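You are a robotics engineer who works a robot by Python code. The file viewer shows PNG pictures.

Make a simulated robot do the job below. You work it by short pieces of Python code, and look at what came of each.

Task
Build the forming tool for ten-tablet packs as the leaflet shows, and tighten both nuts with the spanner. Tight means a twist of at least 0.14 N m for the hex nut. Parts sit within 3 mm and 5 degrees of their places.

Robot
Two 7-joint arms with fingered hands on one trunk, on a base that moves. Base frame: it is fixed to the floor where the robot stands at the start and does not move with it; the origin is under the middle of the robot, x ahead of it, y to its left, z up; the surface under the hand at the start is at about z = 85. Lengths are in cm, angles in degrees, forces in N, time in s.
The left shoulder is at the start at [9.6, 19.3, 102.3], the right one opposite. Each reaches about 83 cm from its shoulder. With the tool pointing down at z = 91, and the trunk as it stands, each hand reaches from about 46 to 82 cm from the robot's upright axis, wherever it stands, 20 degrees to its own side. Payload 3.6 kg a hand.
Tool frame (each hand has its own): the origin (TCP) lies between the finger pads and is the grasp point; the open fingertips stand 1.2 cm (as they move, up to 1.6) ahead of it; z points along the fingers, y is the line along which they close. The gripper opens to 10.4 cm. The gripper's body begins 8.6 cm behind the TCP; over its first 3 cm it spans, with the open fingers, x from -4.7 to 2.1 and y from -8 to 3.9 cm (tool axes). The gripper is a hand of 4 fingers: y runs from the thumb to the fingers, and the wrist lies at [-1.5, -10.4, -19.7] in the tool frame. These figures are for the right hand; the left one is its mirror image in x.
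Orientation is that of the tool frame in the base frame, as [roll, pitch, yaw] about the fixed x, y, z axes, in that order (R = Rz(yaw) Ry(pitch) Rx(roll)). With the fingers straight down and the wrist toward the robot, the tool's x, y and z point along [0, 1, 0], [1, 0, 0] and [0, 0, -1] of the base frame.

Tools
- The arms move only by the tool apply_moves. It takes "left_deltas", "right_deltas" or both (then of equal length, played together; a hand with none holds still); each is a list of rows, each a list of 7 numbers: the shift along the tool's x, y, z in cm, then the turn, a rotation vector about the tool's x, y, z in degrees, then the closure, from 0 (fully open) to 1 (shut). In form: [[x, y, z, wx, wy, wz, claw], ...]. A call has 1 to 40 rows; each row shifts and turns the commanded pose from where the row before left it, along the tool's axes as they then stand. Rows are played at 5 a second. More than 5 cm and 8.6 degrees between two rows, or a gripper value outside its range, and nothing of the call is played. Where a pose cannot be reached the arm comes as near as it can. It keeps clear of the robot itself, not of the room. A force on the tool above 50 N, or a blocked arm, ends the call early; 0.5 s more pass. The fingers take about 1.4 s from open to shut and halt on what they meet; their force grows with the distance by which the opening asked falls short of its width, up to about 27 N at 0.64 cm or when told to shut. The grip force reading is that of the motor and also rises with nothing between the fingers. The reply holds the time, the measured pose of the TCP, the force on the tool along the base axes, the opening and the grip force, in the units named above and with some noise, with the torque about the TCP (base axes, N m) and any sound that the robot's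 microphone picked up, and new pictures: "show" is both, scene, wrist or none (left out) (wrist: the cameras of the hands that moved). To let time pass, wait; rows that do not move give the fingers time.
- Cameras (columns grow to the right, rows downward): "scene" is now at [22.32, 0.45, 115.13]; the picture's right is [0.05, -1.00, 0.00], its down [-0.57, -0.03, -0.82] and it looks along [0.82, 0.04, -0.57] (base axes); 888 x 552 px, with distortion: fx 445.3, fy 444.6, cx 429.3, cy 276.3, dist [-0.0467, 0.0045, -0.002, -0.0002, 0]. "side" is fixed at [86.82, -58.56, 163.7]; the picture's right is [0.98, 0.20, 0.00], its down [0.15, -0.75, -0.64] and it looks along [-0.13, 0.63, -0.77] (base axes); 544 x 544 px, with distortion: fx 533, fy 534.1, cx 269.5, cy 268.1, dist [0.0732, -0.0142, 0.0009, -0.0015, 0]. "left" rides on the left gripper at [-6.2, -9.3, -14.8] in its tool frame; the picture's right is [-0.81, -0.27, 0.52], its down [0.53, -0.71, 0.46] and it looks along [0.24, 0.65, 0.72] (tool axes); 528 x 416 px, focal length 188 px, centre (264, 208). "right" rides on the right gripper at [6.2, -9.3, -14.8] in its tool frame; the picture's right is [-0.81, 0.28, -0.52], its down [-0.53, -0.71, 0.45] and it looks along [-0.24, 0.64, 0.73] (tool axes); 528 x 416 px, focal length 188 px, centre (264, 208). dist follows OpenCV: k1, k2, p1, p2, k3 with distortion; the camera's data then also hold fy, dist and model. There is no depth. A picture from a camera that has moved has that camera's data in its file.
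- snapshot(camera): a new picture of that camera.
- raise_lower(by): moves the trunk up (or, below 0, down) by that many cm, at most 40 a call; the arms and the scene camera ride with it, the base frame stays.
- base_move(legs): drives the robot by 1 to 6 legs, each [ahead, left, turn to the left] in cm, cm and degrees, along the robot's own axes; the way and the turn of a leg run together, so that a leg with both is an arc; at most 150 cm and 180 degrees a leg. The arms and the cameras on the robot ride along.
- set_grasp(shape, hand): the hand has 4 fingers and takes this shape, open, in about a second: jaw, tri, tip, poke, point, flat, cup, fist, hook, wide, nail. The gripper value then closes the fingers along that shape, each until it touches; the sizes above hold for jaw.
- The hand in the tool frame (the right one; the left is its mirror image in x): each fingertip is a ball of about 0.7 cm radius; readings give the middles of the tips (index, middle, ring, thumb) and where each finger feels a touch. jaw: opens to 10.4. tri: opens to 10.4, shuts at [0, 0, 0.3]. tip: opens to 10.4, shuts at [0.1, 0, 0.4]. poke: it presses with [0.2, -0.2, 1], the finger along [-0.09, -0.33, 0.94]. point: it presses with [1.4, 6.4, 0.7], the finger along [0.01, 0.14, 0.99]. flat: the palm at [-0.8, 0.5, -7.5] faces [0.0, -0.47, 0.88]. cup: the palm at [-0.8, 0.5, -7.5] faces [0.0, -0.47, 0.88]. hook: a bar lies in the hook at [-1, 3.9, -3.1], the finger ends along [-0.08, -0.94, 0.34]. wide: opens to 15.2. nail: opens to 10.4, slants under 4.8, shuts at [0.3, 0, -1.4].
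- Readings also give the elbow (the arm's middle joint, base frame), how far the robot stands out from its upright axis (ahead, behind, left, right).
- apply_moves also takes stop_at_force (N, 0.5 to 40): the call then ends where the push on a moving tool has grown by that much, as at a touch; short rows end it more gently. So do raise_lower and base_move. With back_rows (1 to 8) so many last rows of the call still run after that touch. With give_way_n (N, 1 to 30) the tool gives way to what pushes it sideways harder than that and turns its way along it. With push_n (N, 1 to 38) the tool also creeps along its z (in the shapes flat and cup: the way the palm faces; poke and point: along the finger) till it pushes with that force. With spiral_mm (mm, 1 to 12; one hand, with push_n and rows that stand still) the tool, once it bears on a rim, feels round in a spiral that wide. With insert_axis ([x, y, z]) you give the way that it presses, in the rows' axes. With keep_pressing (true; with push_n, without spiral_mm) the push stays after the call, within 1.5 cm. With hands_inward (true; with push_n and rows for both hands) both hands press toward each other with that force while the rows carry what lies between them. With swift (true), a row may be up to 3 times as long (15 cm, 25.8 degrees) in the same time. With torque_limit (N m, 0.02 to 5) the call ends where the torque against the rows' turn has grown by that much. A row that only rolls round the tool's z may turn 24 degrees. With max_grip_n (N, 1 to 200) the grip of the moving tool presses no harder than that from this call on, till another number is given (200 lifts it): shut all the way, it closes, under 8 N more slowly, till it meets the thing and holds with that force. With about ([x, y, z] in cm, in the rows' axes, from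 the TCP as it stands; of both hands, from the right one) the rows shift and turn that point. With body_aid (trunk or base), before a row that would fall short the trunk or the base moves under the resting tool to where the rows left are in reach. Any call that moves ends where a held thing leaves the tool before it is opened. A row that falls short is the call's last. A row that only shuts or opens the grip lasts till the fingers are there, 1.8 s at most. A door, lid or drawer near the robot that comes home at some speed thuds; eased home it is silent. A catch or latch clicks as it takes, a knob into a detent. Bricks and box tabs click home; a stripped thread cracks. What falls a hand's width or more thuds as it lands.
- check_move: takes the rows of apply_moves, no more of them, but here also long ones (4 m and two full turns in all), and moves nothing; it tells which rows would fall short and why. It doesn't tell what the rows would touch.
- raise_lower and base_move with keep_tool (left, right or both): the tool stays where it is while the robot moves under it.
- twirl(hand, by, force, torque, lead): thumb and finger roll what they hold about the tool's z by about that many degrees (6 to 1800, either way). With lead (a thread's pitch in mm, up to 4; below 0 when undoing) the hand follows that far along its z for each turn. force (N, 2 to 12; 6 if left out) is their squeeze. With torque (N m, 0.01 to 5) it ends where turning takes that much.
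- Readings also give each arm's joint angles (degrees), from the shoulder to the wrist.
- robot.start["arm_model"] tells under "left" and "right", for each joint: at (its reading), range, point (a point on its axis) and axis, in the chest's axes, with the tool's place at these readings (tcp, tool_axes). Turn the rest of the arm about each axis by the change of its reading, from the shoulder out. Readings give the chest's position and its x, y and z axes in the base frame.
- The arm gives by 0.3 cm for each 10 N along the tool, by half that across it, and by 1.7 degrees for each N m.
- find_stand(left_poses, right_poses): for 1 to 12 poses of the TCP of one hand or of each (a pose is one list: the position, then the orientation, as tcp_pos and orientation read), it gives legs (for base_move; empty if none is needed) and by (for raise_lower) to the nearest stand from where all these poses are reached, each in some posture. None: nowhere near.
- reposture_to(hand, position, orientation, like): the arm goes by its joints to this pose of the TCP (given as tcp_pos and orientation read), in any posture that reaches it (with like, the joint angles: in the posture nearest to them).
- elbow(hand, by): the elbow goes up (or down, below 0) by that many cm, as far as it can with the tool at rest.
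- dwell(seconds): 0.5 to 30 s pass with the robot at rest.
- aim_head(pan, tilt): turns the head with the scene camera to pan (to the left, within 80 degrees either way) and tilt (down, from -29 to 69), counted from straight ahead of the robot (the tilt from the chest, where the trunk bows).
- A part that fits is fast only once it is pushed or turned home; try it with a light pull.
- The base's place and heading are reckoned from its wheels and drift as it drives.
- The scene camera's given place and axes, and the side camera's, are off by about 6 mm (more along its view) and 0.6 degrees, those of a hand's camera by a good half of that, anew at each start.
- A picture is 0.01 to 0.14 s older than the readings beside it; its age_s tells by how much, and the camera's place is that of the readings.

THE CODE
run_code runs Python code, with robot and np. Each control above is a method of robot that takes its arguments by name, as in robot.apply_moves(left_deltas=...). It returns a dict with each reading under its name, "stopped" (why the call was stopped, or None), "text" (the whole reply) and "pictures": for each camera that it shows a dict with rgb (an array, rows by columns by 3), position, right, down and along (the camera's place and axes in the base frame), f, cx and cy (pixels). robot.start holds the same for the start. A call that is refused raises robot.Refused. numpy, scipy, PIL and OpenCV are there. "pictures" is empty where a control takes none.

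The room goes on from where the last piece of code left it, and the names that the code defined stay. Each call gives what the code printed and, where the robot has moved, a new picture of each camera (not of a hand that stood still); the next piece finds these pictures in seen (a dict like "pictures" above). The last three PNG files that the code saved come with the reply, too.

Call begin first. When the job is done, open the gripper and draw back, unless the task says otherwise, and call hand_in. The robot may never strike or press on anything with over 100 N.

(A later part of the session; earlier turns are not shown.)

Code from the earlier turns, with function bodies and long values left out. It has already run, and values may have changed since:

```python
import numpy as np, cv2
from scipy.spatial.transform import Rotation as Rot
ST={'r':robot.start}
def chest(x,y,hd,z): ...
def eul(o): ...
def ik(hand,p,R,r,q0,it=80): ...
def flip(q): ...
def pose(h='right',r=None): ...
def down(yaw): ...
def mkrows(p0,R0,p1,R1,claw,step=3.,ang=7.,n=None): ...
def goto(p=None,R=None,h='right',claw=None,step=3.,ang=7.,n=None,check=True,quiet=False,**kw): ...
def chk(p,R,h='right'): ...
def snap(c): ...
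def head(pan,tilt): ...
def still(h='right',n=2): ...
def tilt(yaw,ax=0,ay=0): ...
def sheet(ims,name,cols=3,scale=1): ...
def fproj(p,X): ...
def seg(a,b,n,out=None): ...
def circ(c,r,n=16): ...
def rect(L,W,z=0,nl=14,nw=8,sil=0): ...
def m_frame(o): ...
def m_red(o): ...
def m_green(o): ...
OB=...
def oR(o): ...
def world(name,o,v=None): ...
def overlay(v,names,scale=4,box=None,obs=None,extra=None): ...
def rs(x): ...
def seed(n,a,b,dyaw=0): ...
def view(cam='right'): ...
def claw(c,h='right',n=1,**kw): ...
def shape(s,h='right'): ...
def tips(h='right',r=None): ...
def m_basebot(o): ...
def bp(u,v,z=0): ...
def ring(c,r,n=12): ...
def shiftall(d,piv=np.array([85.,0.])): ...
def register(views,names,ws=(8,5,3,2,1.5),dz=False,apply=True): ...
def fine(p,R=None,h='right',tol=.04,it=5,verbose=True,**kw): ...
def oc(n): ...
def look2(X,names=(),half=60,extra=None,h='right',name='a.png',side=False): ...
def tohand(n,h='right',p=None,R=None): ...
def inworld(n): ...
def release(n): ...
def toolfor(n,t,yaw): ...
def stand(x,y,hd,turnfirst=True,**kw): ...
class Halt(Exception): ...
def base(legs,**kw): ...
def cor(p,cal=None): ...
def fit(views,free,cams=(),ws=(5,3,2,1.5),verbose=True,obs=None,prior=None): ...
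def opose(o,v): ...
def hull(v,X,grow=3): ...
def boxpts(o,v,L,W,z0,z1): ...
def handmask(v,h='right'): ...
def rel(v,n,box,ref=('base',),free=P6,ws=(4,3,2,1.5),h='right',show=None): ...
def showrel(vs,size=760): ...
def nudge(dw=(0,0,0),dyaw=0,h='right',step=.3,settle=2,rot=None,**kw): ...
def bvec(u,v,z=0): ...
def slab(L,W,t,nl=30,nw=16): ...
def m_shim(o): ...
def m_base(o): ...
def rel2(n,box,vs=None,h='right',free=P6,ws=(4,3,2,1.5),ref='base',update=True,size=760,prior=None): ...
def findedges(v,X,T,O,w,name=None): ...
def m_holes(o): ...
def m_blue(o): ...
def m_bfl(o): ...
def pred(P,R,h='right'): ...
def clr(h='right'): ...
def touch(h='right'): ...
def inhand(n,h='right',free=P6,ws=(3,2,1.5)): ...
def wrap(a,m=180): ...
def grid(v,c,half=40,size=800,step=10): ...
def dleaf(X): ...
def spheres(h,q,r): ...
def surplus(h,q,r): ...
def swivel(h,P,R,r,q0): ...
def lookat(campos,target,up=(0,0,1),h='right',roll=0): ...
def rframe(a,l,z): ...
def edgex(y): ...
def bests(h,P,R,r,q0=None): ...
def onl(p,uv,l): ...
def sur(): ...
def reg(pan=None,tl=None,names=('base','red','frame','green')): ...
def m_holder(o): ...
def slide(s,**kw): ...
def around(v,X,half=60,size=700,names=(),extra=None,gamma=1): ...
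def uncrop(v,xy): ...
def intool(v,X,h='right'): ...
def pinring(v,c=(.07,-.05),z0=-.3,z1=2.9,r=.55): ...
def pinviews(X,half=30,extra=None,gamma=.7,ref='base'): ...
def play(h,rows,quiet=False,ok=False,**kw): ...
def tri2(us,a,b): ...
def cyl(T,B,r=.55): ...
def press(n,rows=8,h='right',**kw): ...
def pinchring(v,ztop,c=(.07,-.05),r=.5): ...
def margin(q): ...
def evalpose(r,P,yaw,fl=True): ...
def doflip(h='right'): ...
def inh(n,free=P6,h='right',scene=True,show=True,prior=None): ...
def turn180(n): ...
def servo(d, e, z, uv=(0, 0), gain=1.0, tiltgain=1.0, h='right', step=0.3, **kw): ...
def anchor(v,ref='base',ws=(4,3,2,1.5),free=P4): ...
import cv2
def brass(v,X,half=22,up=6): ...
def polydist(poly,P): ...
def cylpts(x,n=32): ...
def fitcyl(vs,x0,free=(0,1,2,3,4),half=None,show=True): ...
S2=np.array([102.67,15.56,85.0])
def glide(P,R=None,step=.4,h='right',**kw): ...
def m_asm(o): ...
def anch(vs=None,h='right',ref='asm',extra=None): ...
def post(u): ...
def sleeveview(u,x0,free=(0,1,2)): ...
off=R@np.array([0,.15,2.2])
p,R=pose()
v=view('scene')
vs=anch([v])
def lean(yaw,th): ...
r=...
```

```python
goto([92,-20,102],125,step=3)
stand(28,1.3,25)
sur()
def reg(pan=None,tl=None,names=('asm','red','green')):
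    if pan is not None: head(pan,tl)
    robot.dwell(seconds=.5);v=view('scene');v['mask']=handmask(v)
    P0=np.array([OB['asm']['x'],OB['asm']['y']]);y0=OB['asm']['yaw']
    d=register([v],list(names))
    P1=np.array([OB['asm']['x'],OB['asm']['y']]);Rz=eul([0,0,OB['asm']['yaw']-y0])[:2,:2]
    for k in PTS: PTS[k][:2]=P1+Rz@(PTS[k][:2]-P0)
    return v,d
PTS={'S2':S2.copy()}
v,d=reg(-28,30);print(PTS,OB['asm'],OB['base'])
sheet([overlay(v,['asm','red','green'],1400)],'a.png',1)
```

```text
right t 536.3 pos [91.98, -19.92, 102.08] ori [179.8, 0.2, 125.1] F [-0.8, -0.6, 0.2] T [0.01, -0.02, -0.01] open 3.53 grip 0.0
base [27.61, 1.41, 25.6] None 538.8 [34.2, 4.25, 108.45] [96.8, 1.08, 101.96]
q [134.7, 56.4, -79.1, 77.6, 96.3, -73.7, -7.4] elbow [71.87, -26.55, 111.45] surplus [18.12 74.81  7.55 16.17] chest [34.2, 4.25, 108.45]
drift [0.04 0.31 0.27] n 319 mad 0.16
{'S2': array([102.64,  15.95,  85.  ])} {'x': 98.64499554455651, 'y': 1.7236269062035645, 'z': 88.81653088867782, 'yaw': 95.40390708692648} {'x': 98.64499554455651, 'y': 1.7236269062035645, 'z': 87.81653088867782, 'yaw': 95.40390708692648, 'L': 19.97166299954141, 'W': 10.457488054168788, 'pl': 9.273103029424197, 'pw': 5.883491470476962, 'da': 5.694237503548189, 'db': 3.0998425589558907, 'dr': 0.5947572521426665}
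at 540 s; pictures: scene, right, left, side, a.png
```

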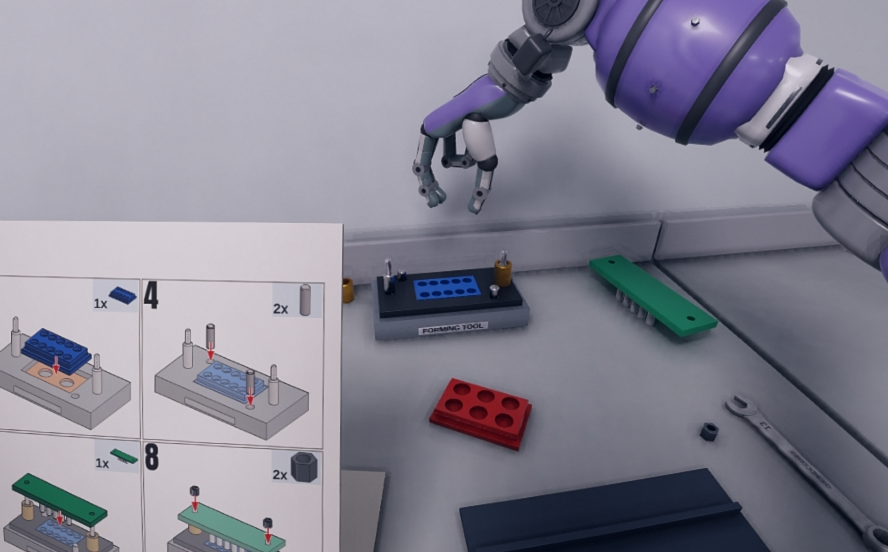

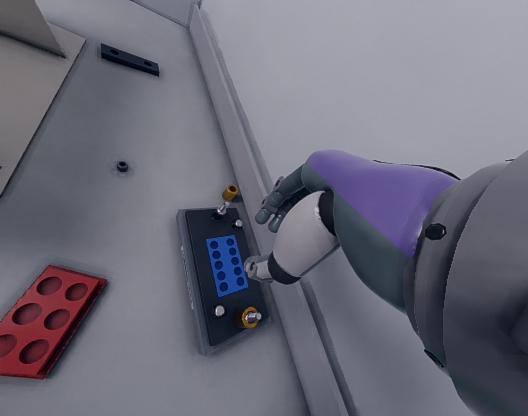

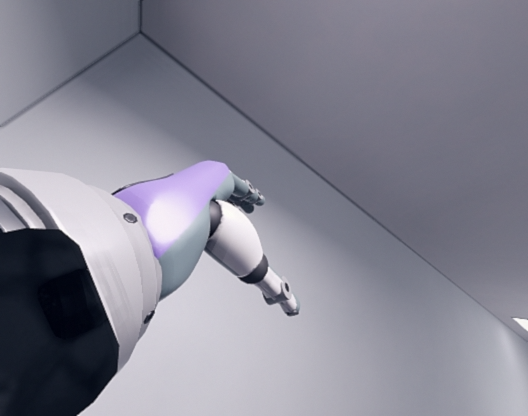

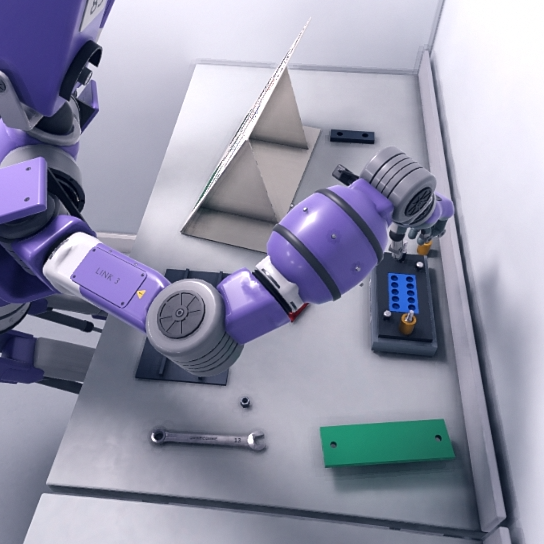

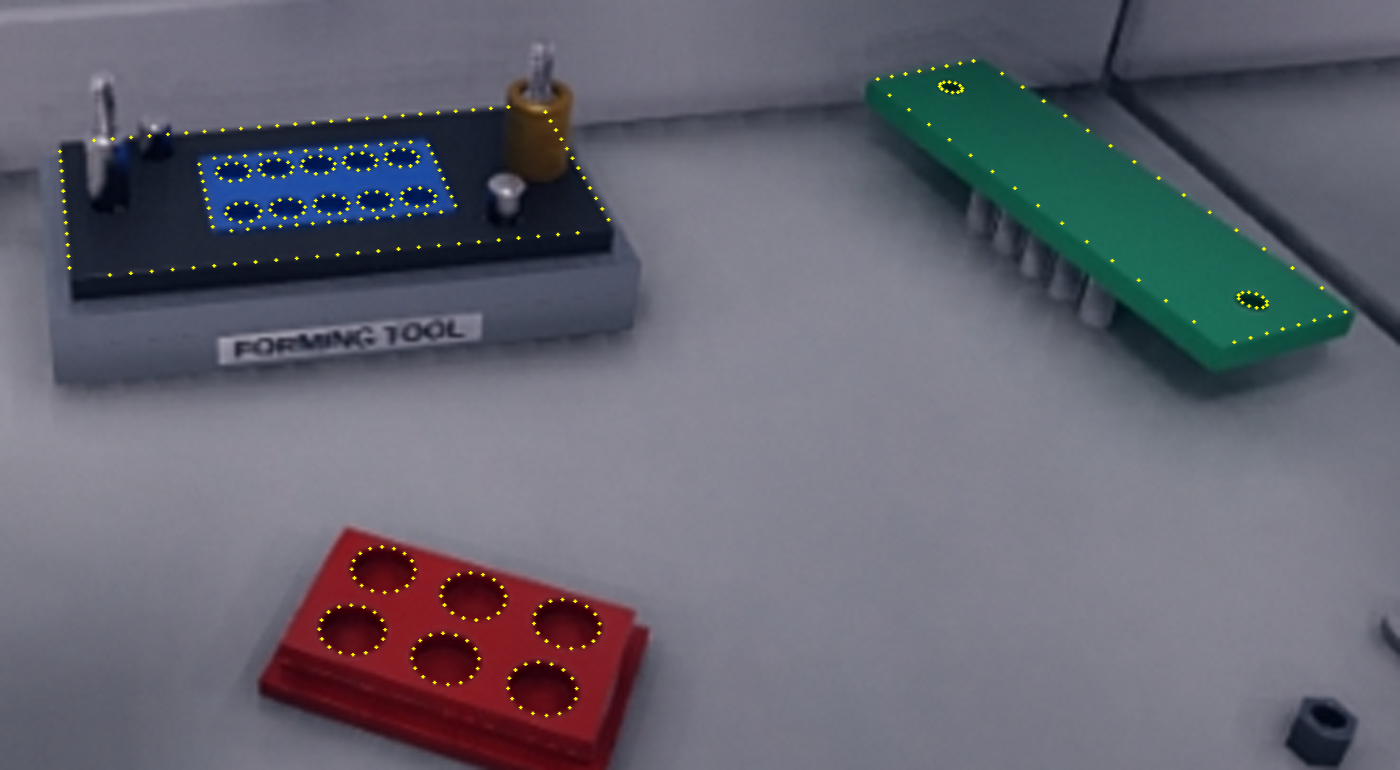

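```python
S2=PTS['S2'];RL=lean(168,13)
goto([98,12,100],RL,step=2.5,claw=.68)
glide(S2+[-1.2,0,8],RL,step=1,stop_at_force=3)
glide(S2+[-.2,0,5.3],RL,step=.6,stop_at_force=3);sur();touch()
v=view();u=anch([v])[0]
xa,i1=fitcyl([v],list(S2)+[1.08,2.85],free=(0,1,3))
xb,i2=fitcyl([u],list(S2)+[1.08,2.85],free=(0,1,3))
sheet([around(v,S2+[0,0,2],90,1000,extra=cylpts(xa),gamma=.8)],'a.png',1)
```

```text
right t 541.9 pos [98.07, 12.15, 100.22] ori [179.8, 13.0, 168.0] F [-0.2, 0.3, -0.4] T [0.01, 0.0, 0.01] open 3.41 grip 0.0
right t 545.9 pos [101.38, 15.72, 92.82] ori [-179.7, 12.9, 168.0] F [0.3, -0.5, 0.6] T [-0.03, 0.01, 0.02] open 3.41 grip 0.0
right t 547.6 pos [102.46, 16.11, 90.24] ori [179.8, 12.8, 167.9] F [0.5, 0.8, 0.3] T [-0.01, -0.01, 0.01] open 3.41 grip 0.1
q [121.5, 29.8, -77.9, 50.5, 93.1, -59.5, -39.5] elbow [75.48, -12.16, 106.63] surplus [14.73 59.31  2.6   9.56] chest [34.2, 4.2, 108.49]
tips [[0.93, 2.32, 0.36], [-0.85, 2.31, 0.37], [-2.44, -0.73, -5.44], [0.0, -2.36, 0.25]] touch None F [0.11, -0.35, 0.0] T [-0.01, -0.01, 0.01] grip 0.1 open 3.41
  anchor right (array([ 0.09, -0.05,  0.12]), -0.19, [(41, 0.17)])
cyl [102.73  15.89  85.     1.1    2.85   0.     0.  ] mad 0.27
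cyl [102.51  15.89  85.     1.09   2.85   0.     0.  ] mad 0.23
at 548 s; pictures: scene, right, side, a.png
```

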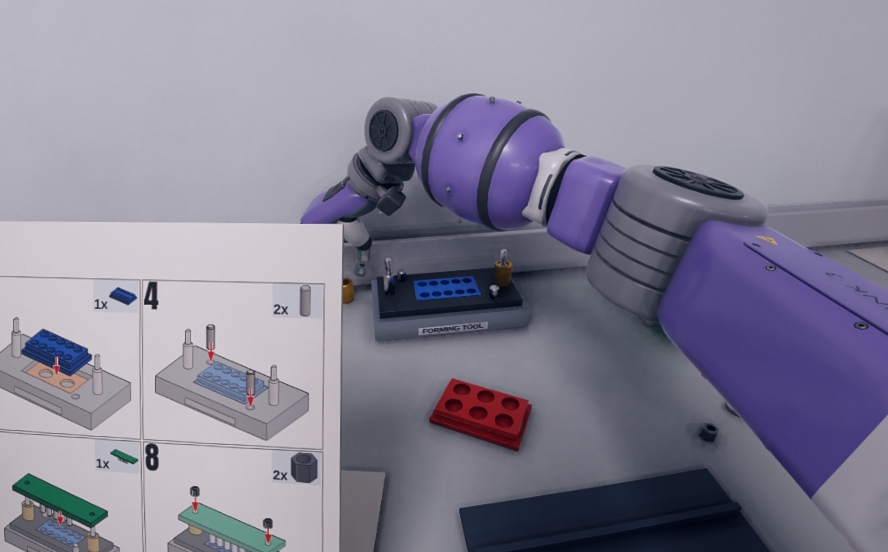

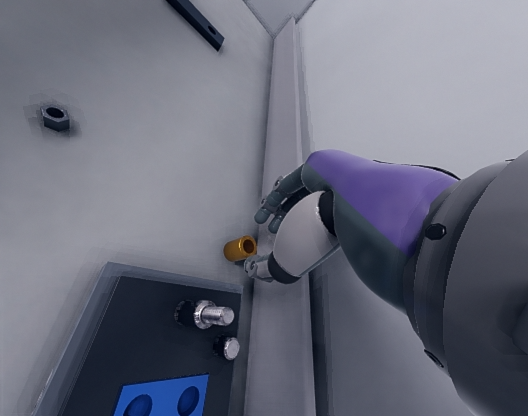

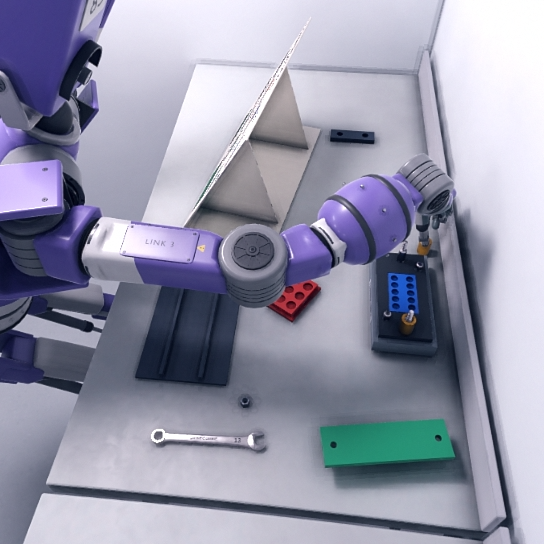

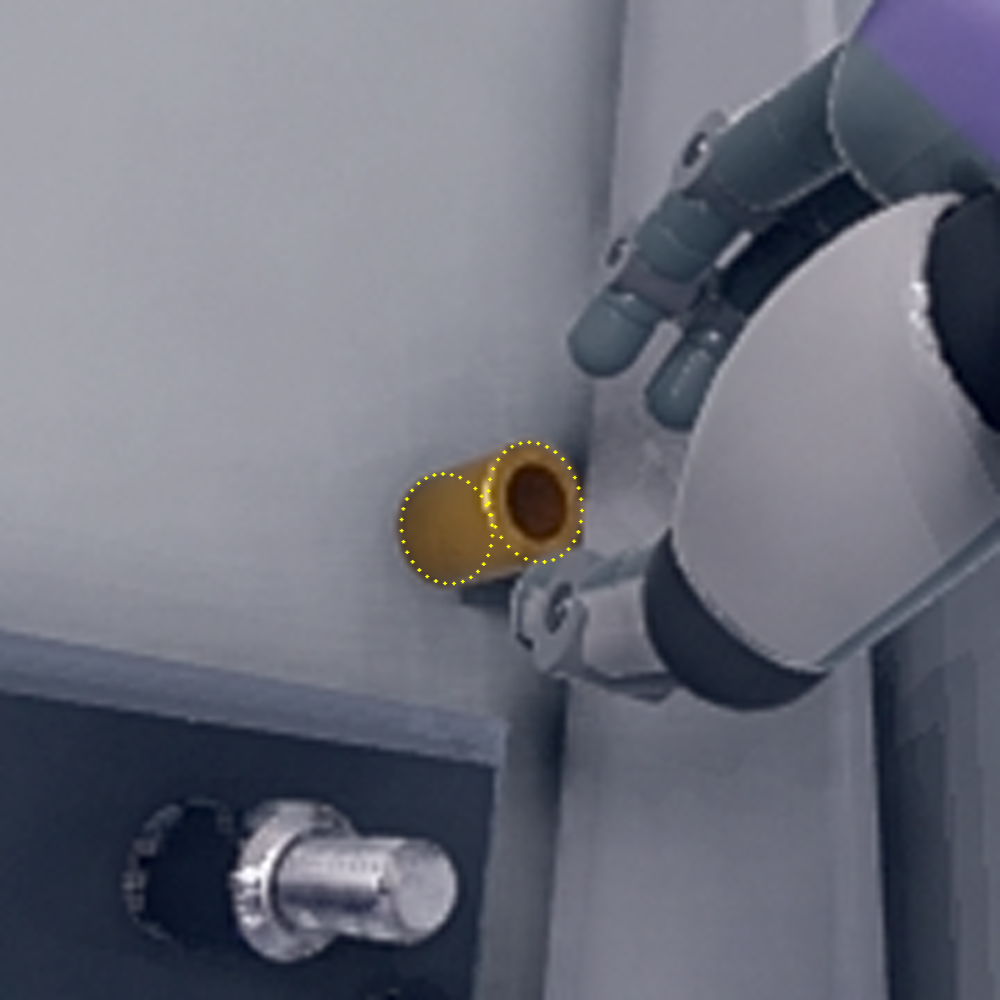

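```python
C=np.array([102.68,15.9,86.95]);G=C-RL@[0,.12,.36]
glide(G+[0,0,1.5],RL,step=.3,stop_at_force=2.5)
glide(G,RL,step=.25,stop_at_force=2.5);touch()
claw(.74,n=2,max_grip_n=8);touch()
claw(1,n=3,max_grip_n=8);touch()
nudge([-.2,0,1.0],step=.3,stop_at_force=4);touch()
v=view();p,R=pose()
sheet([around(v,p,70,900,gamma=.8)],'a.png',1)
```

```text
right t 549.2 pos [102.64, 15.56, 88.96] ori [-179.8, 13.6, 168.0] F [-0.1, 0.2, -0.6] T [0.01, -0.01, -0.02] open 3.41 grip 0.1
STOPPED: stopped in row 6 (right hand): the force on the tool changed by as much as was asked; the commanded pose now lies on the row's line, as far along as the tool got
right t 550.8 pos [102.51, 15.73, 88.1] ori [-179.7, 13.2, 168.2] F [-2.1, -0.3, 0.0] T [-0.01, -0.06, 0.02] open 3.41 grip 0.0
Traceback (most recent call last):
  File "code118", line 3, in <module>
    glide(G,RL,step=.25,stop_at_force=2.5);touch()
    ~~~~~^^^^^^^^^^^^^^^^^^^^^^^^^^^^^^^^^
  File "code111", line 6, in glide
    return play(h,mkrows(p,R0,np.array(P,float),R,CL[h],step,2)+[[0,0,0,0,0,0,CL[h]]]*2,**kw)
  File "code73", line 12, in play
    if r['stopped'] and not ok: raise Halt(r['stopped'])
                                ^^^^^^^^^^^^^^^^^^^^^^^^
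Halt: stopped in row 6 (right hand): the force on the tool changed by as much as was asked; the commanded pose now lies on the row's line, as far along as the tool got
at 551 s; pictures: scene, right, side
```

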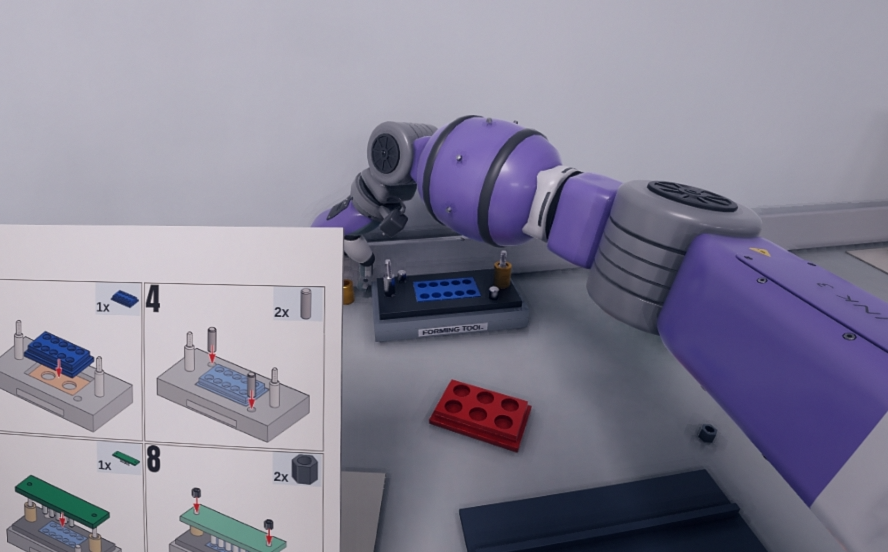

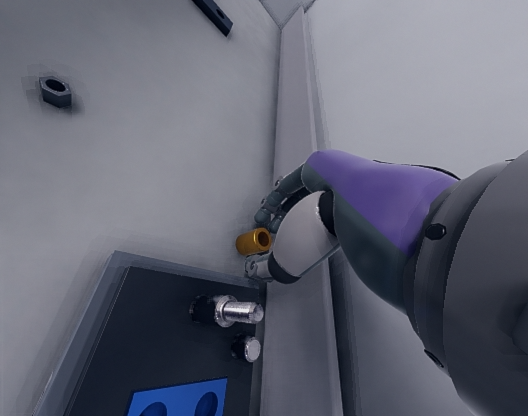

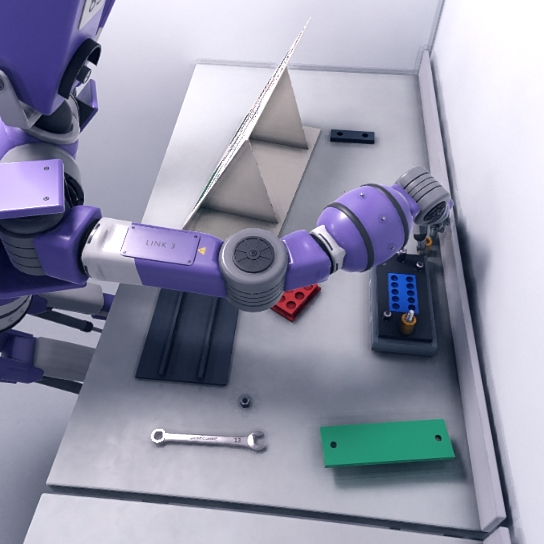

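```python
touch();print(ST['r']['text'].split('right_opening')[1][:600])
nudge([-.4,0,.6],step=.2);touch()
```

```text
tips [[0.93, 2.32, 0.36], [-0.85, 2.31, 0.37], [-2.44, -0.73, -5.44], [0.0, -2.36, 0.25]] touch [None, None, [-3.71, 2.7, -3.22], None] F None T [-0.01, -0.06, 0.02] grip 0.0 open 3.41
: 3.41
right_grip_force: 0.0
right_shape: tri
right_fingertips: [[0.93, 2.32, 0.36], [-0.85, 2.31, 0.37], [-2.44, -0.73, -5.44], [0.0, -2.36, 0.25]]
right_touch: [-, -, [-3.71, 2.7, -3.22], -]
right_joint angles: [119.5, 30.0, -79.2, 50.5, 93.4, -57.1, -40.3]
right_elbow: [75.13, -12.03, 105.79]
right joints allow a turn about the tool's z of: [130.0, -10.0]
trunk travel left (down, up): [-30.6, 23.0]
robot x, y, heading: [27.61, 1.39, 25.6]
stands out: [78.2, 28.3, 35.1, 39.0]
chest position: [33.96, 4.16, 108.77]
chest axes: [[0.7498, 0.3554, -0.5581], [-0.4283, 0.9036, 0.0], [0.5044, 0.2391
right t 552.1 pos [102.18, 15.69, 88.77] ori [179.7, 12.9, 167.9] F [0.1, -0.2, -0.5] T [-0.02, 0.0, 0.01] open 3.41 grip 0.1
tips [[0.93, 2.32, 0.36], [-0.85, 2.31, 0.37], [-2.44, -0.73, -5.44], [0.0, -2.36, 0.25]] touch None F [0.05, -0.22, -0.19] T [-0.02, 0.0, 0.01] grip 0.1 open 3.41
at 552 s; pictures: scene, right, side
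```

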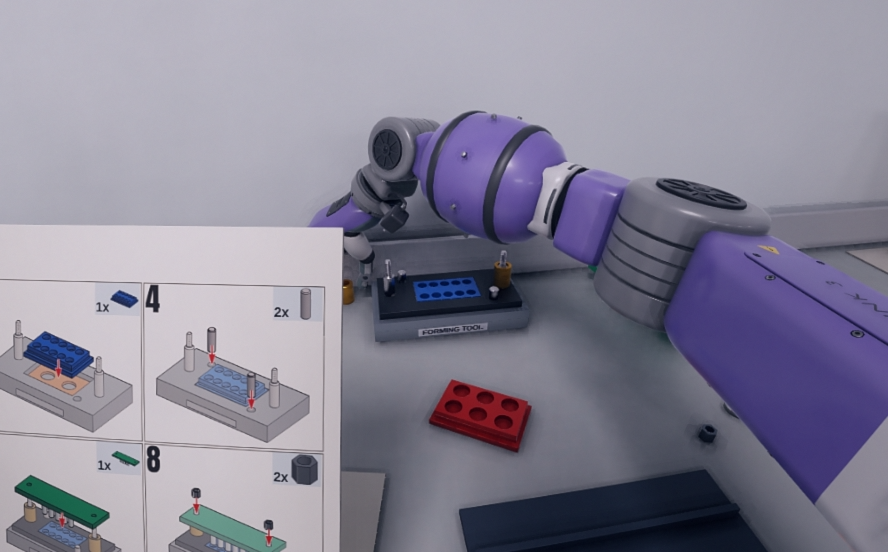

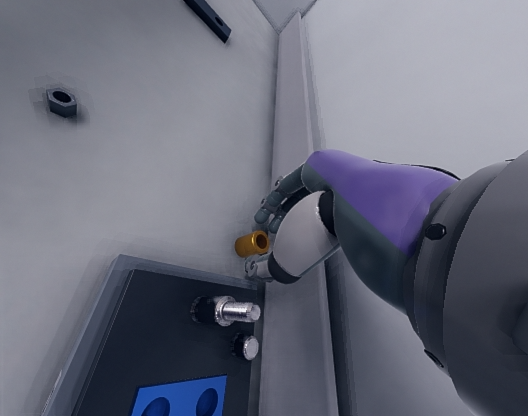

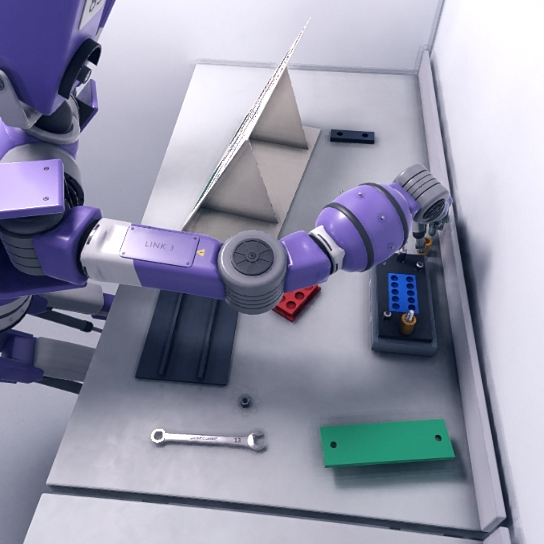

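```python
RL=lean(182,15);G=C-RL@[0,.12,.36];pred(G,RL)
nudge([0,0,1.2],step=.4)
glide(G+[-.3,0,2.8],RL,step=.3,stop_at_force=2.5)
glide(G+[0,0,1.2],RL,step=.3,stop_at_force=2.5)
glide(G,RL,step=.25,stop_at_force=2.5);touch();sur()
v=view();p,R=pose()
xa,i1=fitcyl([v],list(S2)+[1.08,2.85],free=(0,1));print(R.T@(xa[:3]+[0,0,1.95]-p))
sheet([around(v,p,70,900,gamma=.8,extra=cylpts(xa))],'a.png',1)
```

```text
pred [102.6  15.8  87.3] 0 [118.  26. -75.  40. 101. -62. -64.] elbow [ 75. -10. 105.] [20.4 20.4 30.4 32.1]
right t 553.4 pos [102.18, 15.73, 89.92] ori [179.7, 12.9, 167.9] F [0.5, 0.0, 0.9] T [0.01, 0.0, 0.02] open 3.41 grip 0.1
right t 555.6 pos [102.24, 15.78, 90.18] ori [-179.9, 14.9, -177.6] F [0.1, -0.2, -0.6] T [0.0, 0.02, -0.02] open 3.41 grip 0.1
right t 557.4 pos [102.67, 15.83, 88.42] ori [179.9, 14.9, -178.3] F [-0.7, 0.0, -0.4] T [0.03, 0.04, 0.0] open 3.41 grip 0.0
right t 559.0 pos [102.63, 15.73, 87.34] ori [180.0, 15.0, -177.7] F [0.5, 0.4, 0.6] T [-0.01, 0.01, -0.01] open 3.41 grip 0.0
tips [[0.93, 2.32, 0.36], [-0.85, 2.31, 0.37], [-2.44, -0.73, -5.44], [0.0, -2.36, 0.25]] touch [None, None, None, [0.04, -3.74, -0.76]] F [-0.23, 0.63, 0.25] T [-0.01, 0.01, -0.01] grip 0.0 open 3.41
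q [117.2, 26.4, -72.4, 40.6, 99.4, -63.1, -64.2] elbow [74.88, -10.28, 105.33] surplus [13.9  59.62  3.28  6.61] chest [33.96, 4.16, 108.77]
cyl [102.61  15.89  85.     1.08   2.85   0.     0.  ] mad 0.31
[0.11 0.16 0.37]
at 559 s; pictures: scene, right, side, a.png
```

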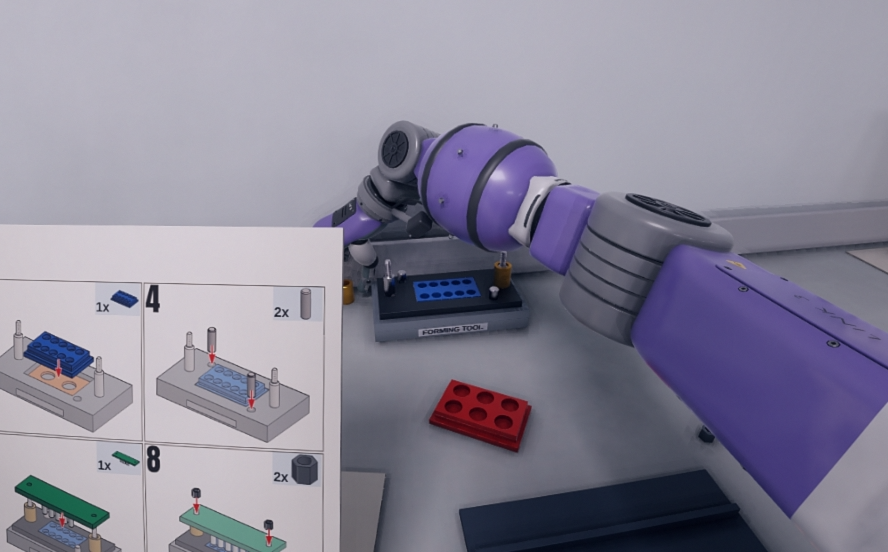

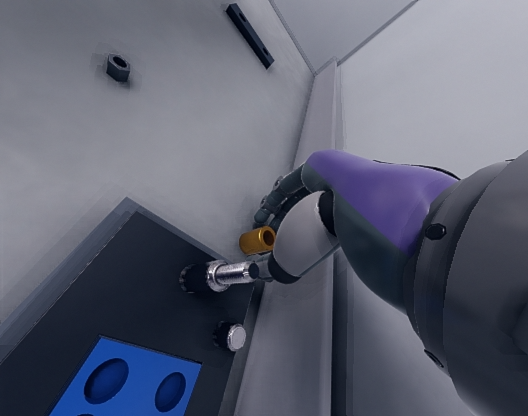

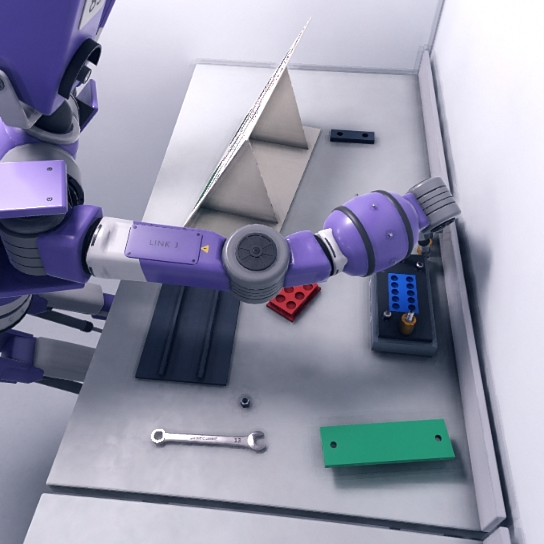

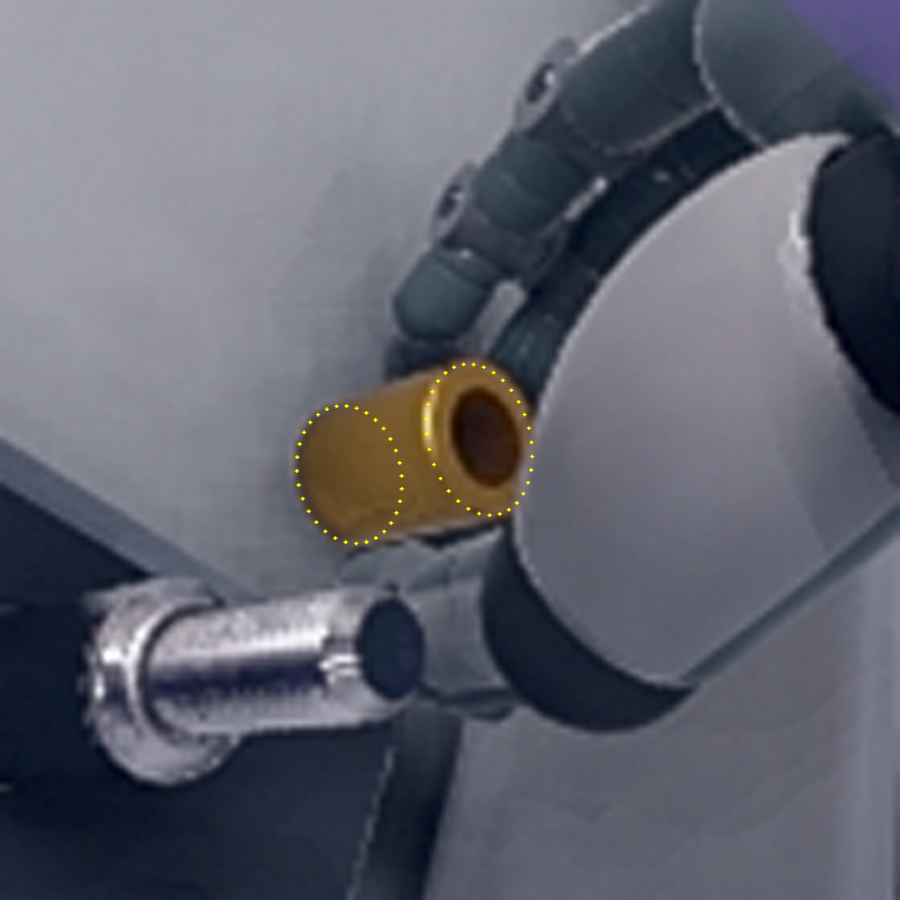

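```python
claw(.75,n=2,max_grip_n=7);touch()
claw(1,n=3,max_grip_n=7);touch()
nudge([-.3,.2,1.0],step=.3,stop_at_force=4);touch()
v=view();p,R=pose()
sheet([around(v,p,70,900,gamma=.8)],'a.png',1)
```

```text
right t 560.5 pos [102.64, 15.7, 87.33] ori [180.0, 15.0, -177.7] F [0.2, 0.2, -1.0] T [0.0, -0.01, 0.02] open 2.48 grip 0.0
tips [[0.87, 2.03, 0.43], [-0.9, 2.02, 0.38], [-2.48, -0.73, -5.57], [-0.1, -2.14, 0.3]] touch None F [0.07, 0.19, 0.04] T [0.0, -0.01, 0.02] grip 0.0 open 2.48
right t 561.9 pos [102.65, 15.69, 87.31] ori [180.0, 15.0, -177.7] F [0.6, 0.3, 0.8] T [-0.02, 0.01, 0.01] open 1.79 grip 6.6
tips [[0.81, 1.6, 0.31], [-0.94, 1.58, 0.41], [-2.55, -0.74, -6.19], [0.04, -1.5, 0.27]] touch [[0.6, 1.17, 0.35], [-0.58, 1.09, 0.25], None, [0.02, -0.91, 0.28]] F [0.0, 0.37, 0.15] T [-0.02, 0.01, 0.01] grip 6.6 open 1.79
right t 563.3 pos [102.3, 15.96, 88.26] ori [180.0, 15.0, -177.7] F [0.4, -0.4, -0.8] T [-0.01, 0.02, 0.0] open 1.79 grip 7.0
tips [[0.83, 1.7, 0.32], [-0.94, 1.58, 0.41], [-2.47, -0.47, -6.5], [0.04, -1.5, 0.27]] touch [[0.6, 1.17, 0.44], [-0.55, 1.09, 0.28], None, [-0.09, -0.88, 0.26]] F [0.38, -0.16, -1.21] T [-0.01, 0.02, 0.0] grip 7.0 open 1.79
at 563 s; pictures: scene, right, side, a.png
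```

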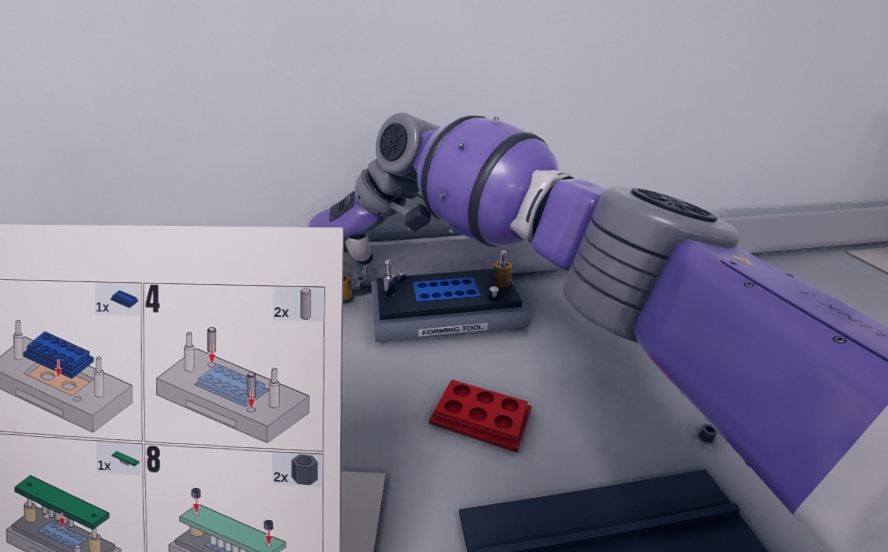

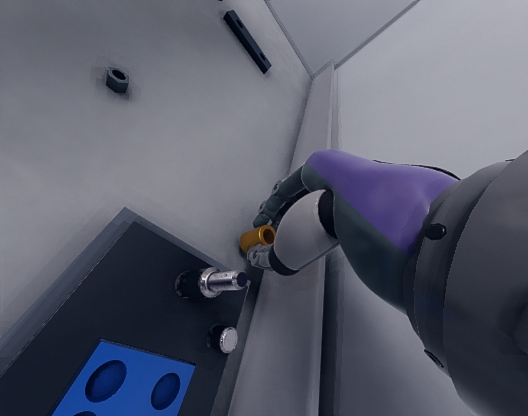

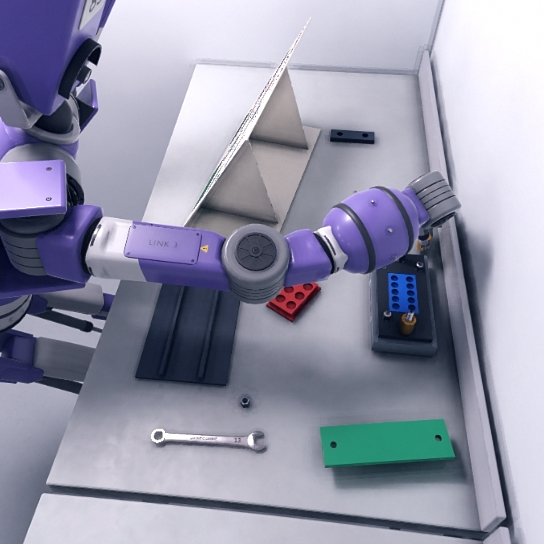

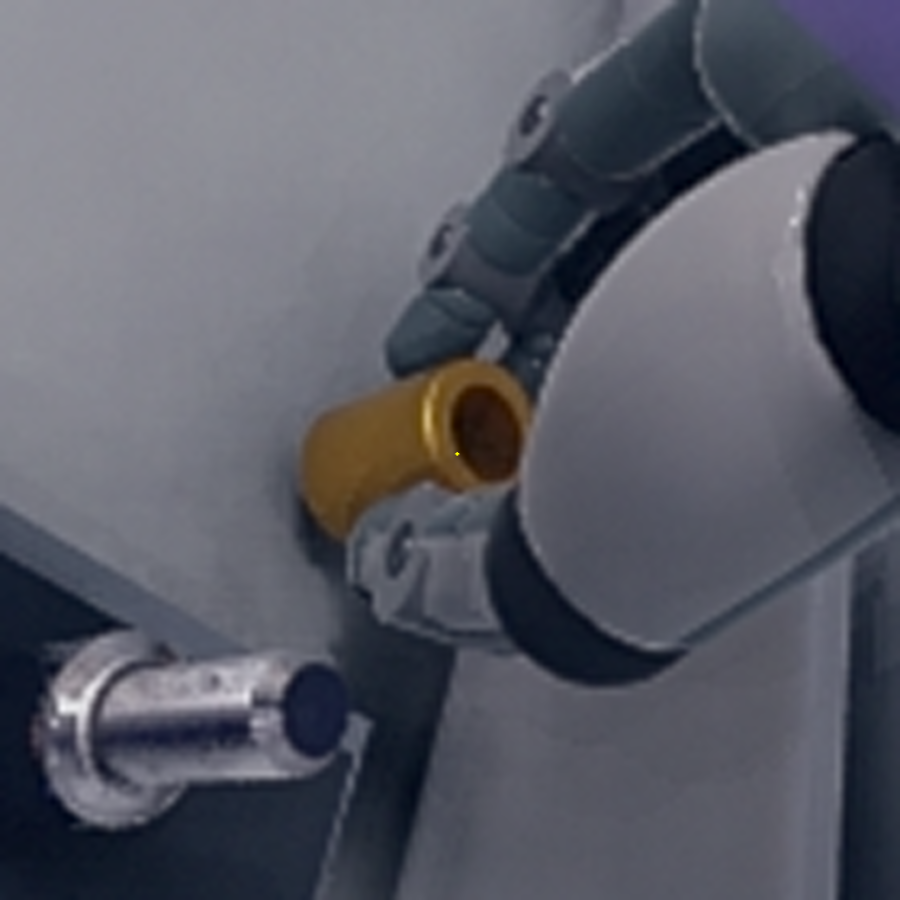

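```python
def brass(v,X,half=22,up=6):
    c=fproj(cor(v),np.atleast_2d(X))[0];H,W=v['rgb'].shape[:2]
    x0=int(np.clip(c[0]-half,0,W-2*half));y0=int(np.clip(c[1]-half,0,H-2*half))
    I=v['rgb'][y0:y0+2*half,x0:x0+2*half].astype(np.float32)
    I=cv2.resize(I,None,fx=up,fy=up,interpolation=cv2.INTER_CUBIC)
    ch=(I[...,0]-I[...,2])/(I.sum(2)+30)
    bg=-.03;fg=np.percentile(ch[ch>.12],50)
    m=(ch>bg+(fg-bg)*.36).astype(np.uint8)
    cs=cv2.findContours(m,cv2.RETR_EXTERNAL,cv2.CHAIN_APPROX_NONE)[0]
    P=np.vstack([c[:,0,:] for c in cs if cv2.contourArea(c)>300]).astype(np.float32)
    Hh=cv2.convexHull(P);k=np.array([cv2.pointPolygonTest(Hh,(float(a),float(b)),True)<3 for a,b in P])
    return (P[k][::3].astype(float)+.5)/up-.5+[x0,y0]
offT=RL.T@np.array([0,0,-1.95])+[0,.2,.36]
p,R=pose()
goto([101,16.3,96.6],step=1.2)
RL2=lean(150,15)
goto(bp(7.6,0,6.5)-RL2@offT,RL2,step=1.0,ang=4);still(n=2)
p,R=pose();x,d=sleeveview(7.6,list(p+R@offT)+[1.08,2.85],free=(0,1,2,5,6));touch();sur()
```

```text
right t 565.3 pos [100.9, 16.4, 96.56] ori [180.0, 15.0, -177.7] F [-0.7, 0.2, -0.1] T [0.0, 0.0, -0.03] open 1.79 grip 7.0
right t 567.6 pos [97.79, 9.13, 96.67] ori [-180.0, 15.1, 150.2] F [-0.8, 0.1, -0.8] T [-0.01, 0.03, -0.01] open 1.78 grip 6.9
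  anchor scene (array([ 0.08, -0.  , -0.01]), -0.34, [(180, 0.13)])
  anchor right (array([ 0.14, -0.12, -0.02]), -0.71, [(178, 0.21)])
cyl [97.77  9.32 94.36  1.08  2.85 -3.99 -1.96] mad 0.23
bottom rel. to post (u,v,z) [0.04 0.15 6.55]
tips [[0.91, 1.6, 0.42], [-0.94, 1.58, 0.41], [-2.49, -0.38, -6.6], [0.02, -1.46, 0.34]] touch [[0.71, 1.15, 0.37], [-0.63, 1.1, 0.29], None, [0.03, -0.9, 0.3]] F [-0.16, 0.09, -0.13] T [0.01, -0.04, 0.01] grip 6.9 open 1.66
q [128.7, 47.5, -82.3, 84.1, 77.0, -64.9, -0.5] elbow [73.56, -21.76, 109.86] surplus [12.17 65.29  7.84 15.85] chest [34.07, 4.19, 108.89]
at 568 s; pictures: scene, right, side, a.png
```

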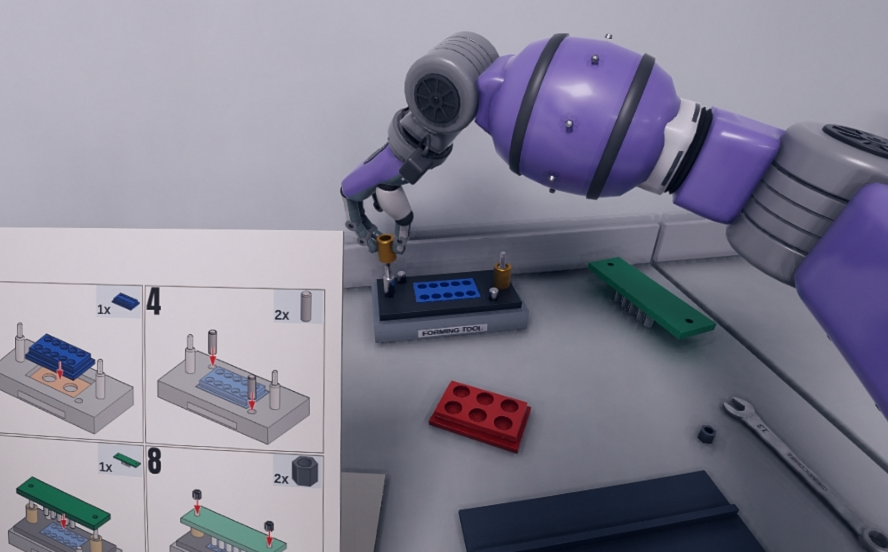

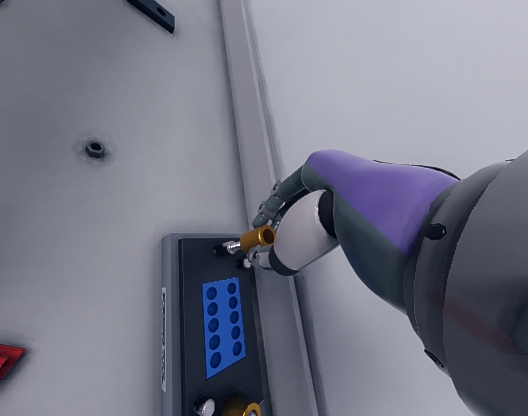

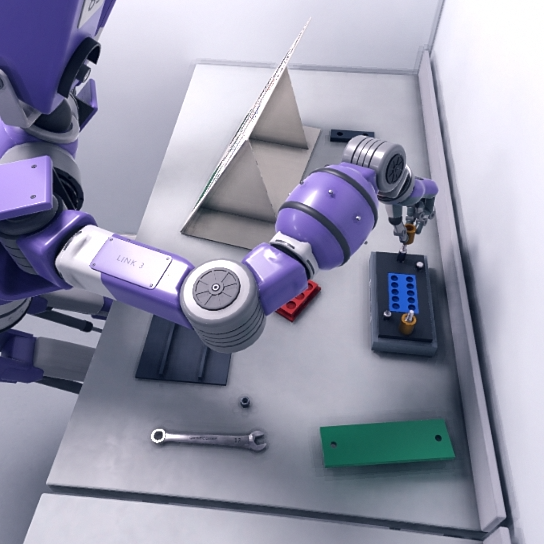

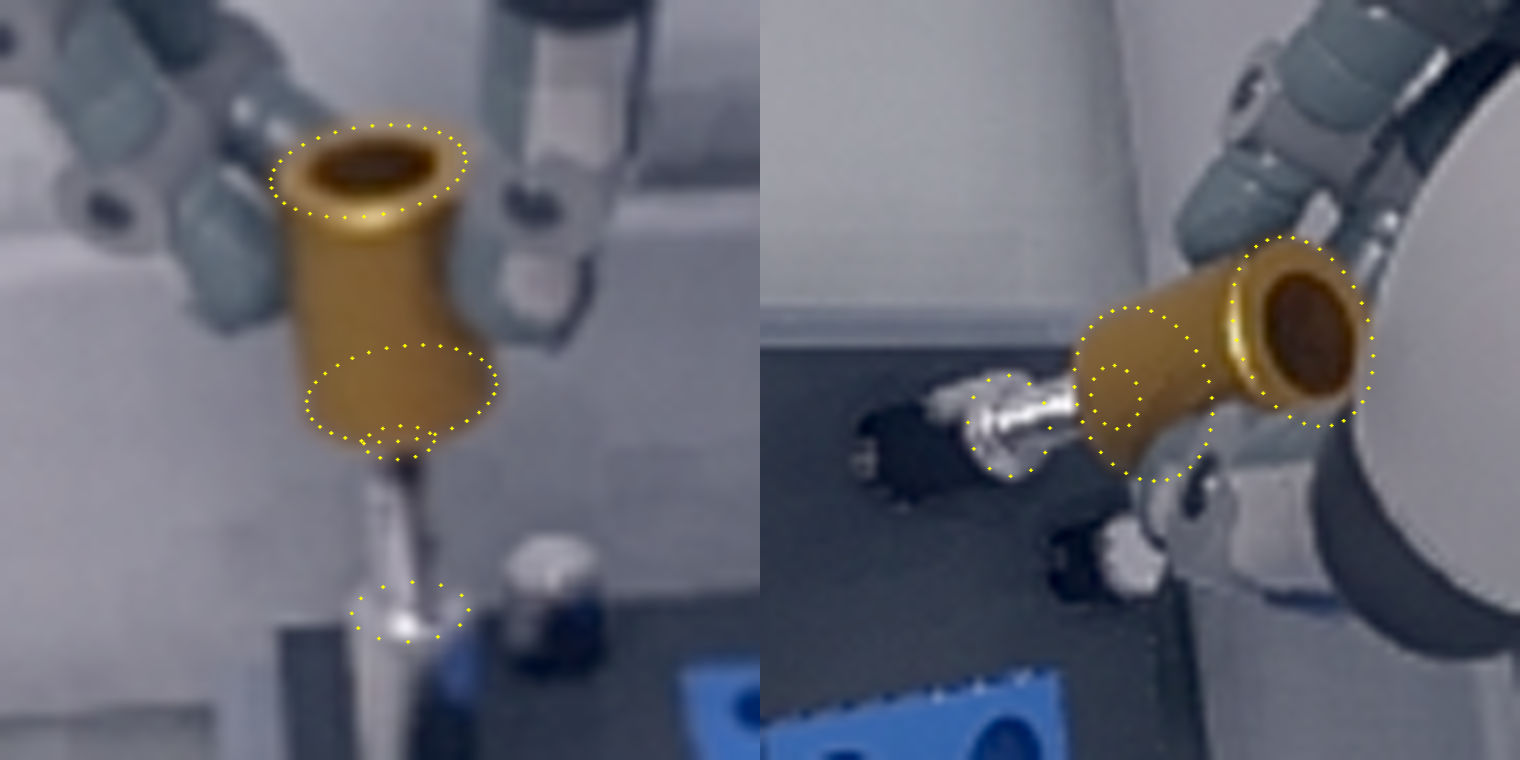

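```python
def sleevefix(x,u,z,g=.9,**kw):
    p,R=pose();us=ST['us'];pa=us[-1]['tool']['right'][0]
    c=x[:3]+[0,0,x[4]/2];dR=eul([x[5]*g,x[6]*g,0]).T
    tgt=bp(u,0,z+x[4]/2);p1=tgt+dR@(pa-c)
    return nudge(p1-pa,rot=dR,**kw)
sleevefix(x,7.6,6.2,step=.2,stop_at_force=2)
r=nudge([0,0,-2.0],step=.2,stop_at_force=2,ok=True)
p,R=pose();x,d=sleeveview(7.6,list(p+R@offT)+[1.08,2.85],free=(0,1,2,5,6));touch()
```

```text
right t 569.3 pos [98.01, 9.14, 96.34] ori [177.8, 11.8, 149.7] F [-0.2, 0.3, -0.9] T [0.01, 0.02, -0.02] open 1.66 grip 7.0
right t 572.0 pos [98.01, 8.96, 94.32] ori [177.8, 11.9, 149.6] F [0.5, -0.6, -0.4] T [-0.04, 0.01, 0.01] open 1.68 grip 7.4
  anchor scene (array([ 0.09,  0.01, -0.01]), -0.26, [(180, 0.18)])
  anchor right (array([ 0.04,  0.11, -0.04]), -0.38, [(167, 0.23)])
cyl [97.87  9.22 92.03  1.08  2.85 -0.4   0.19] mad 0.21
bottom rel. to post (u,v,z) [-0.06  0.07  4.22]
tips [[0.91, 1.6, 0.42], [-0.94, 1.58, 0.41], [-2.49, -0.38, -6.6], [0.02, -1.46, 0.34]] touch [[0.75, 1.18, 0.42], [-0.63, 1.16, 0.33], None, [0.0, -0.94, 0.25]] F [0.1, 0.27, -0.74] T [-0.04, 0.01, 0.01] grip 7.4 open 1.68
at 572 s; pictures: scene, right, side, a.png
```

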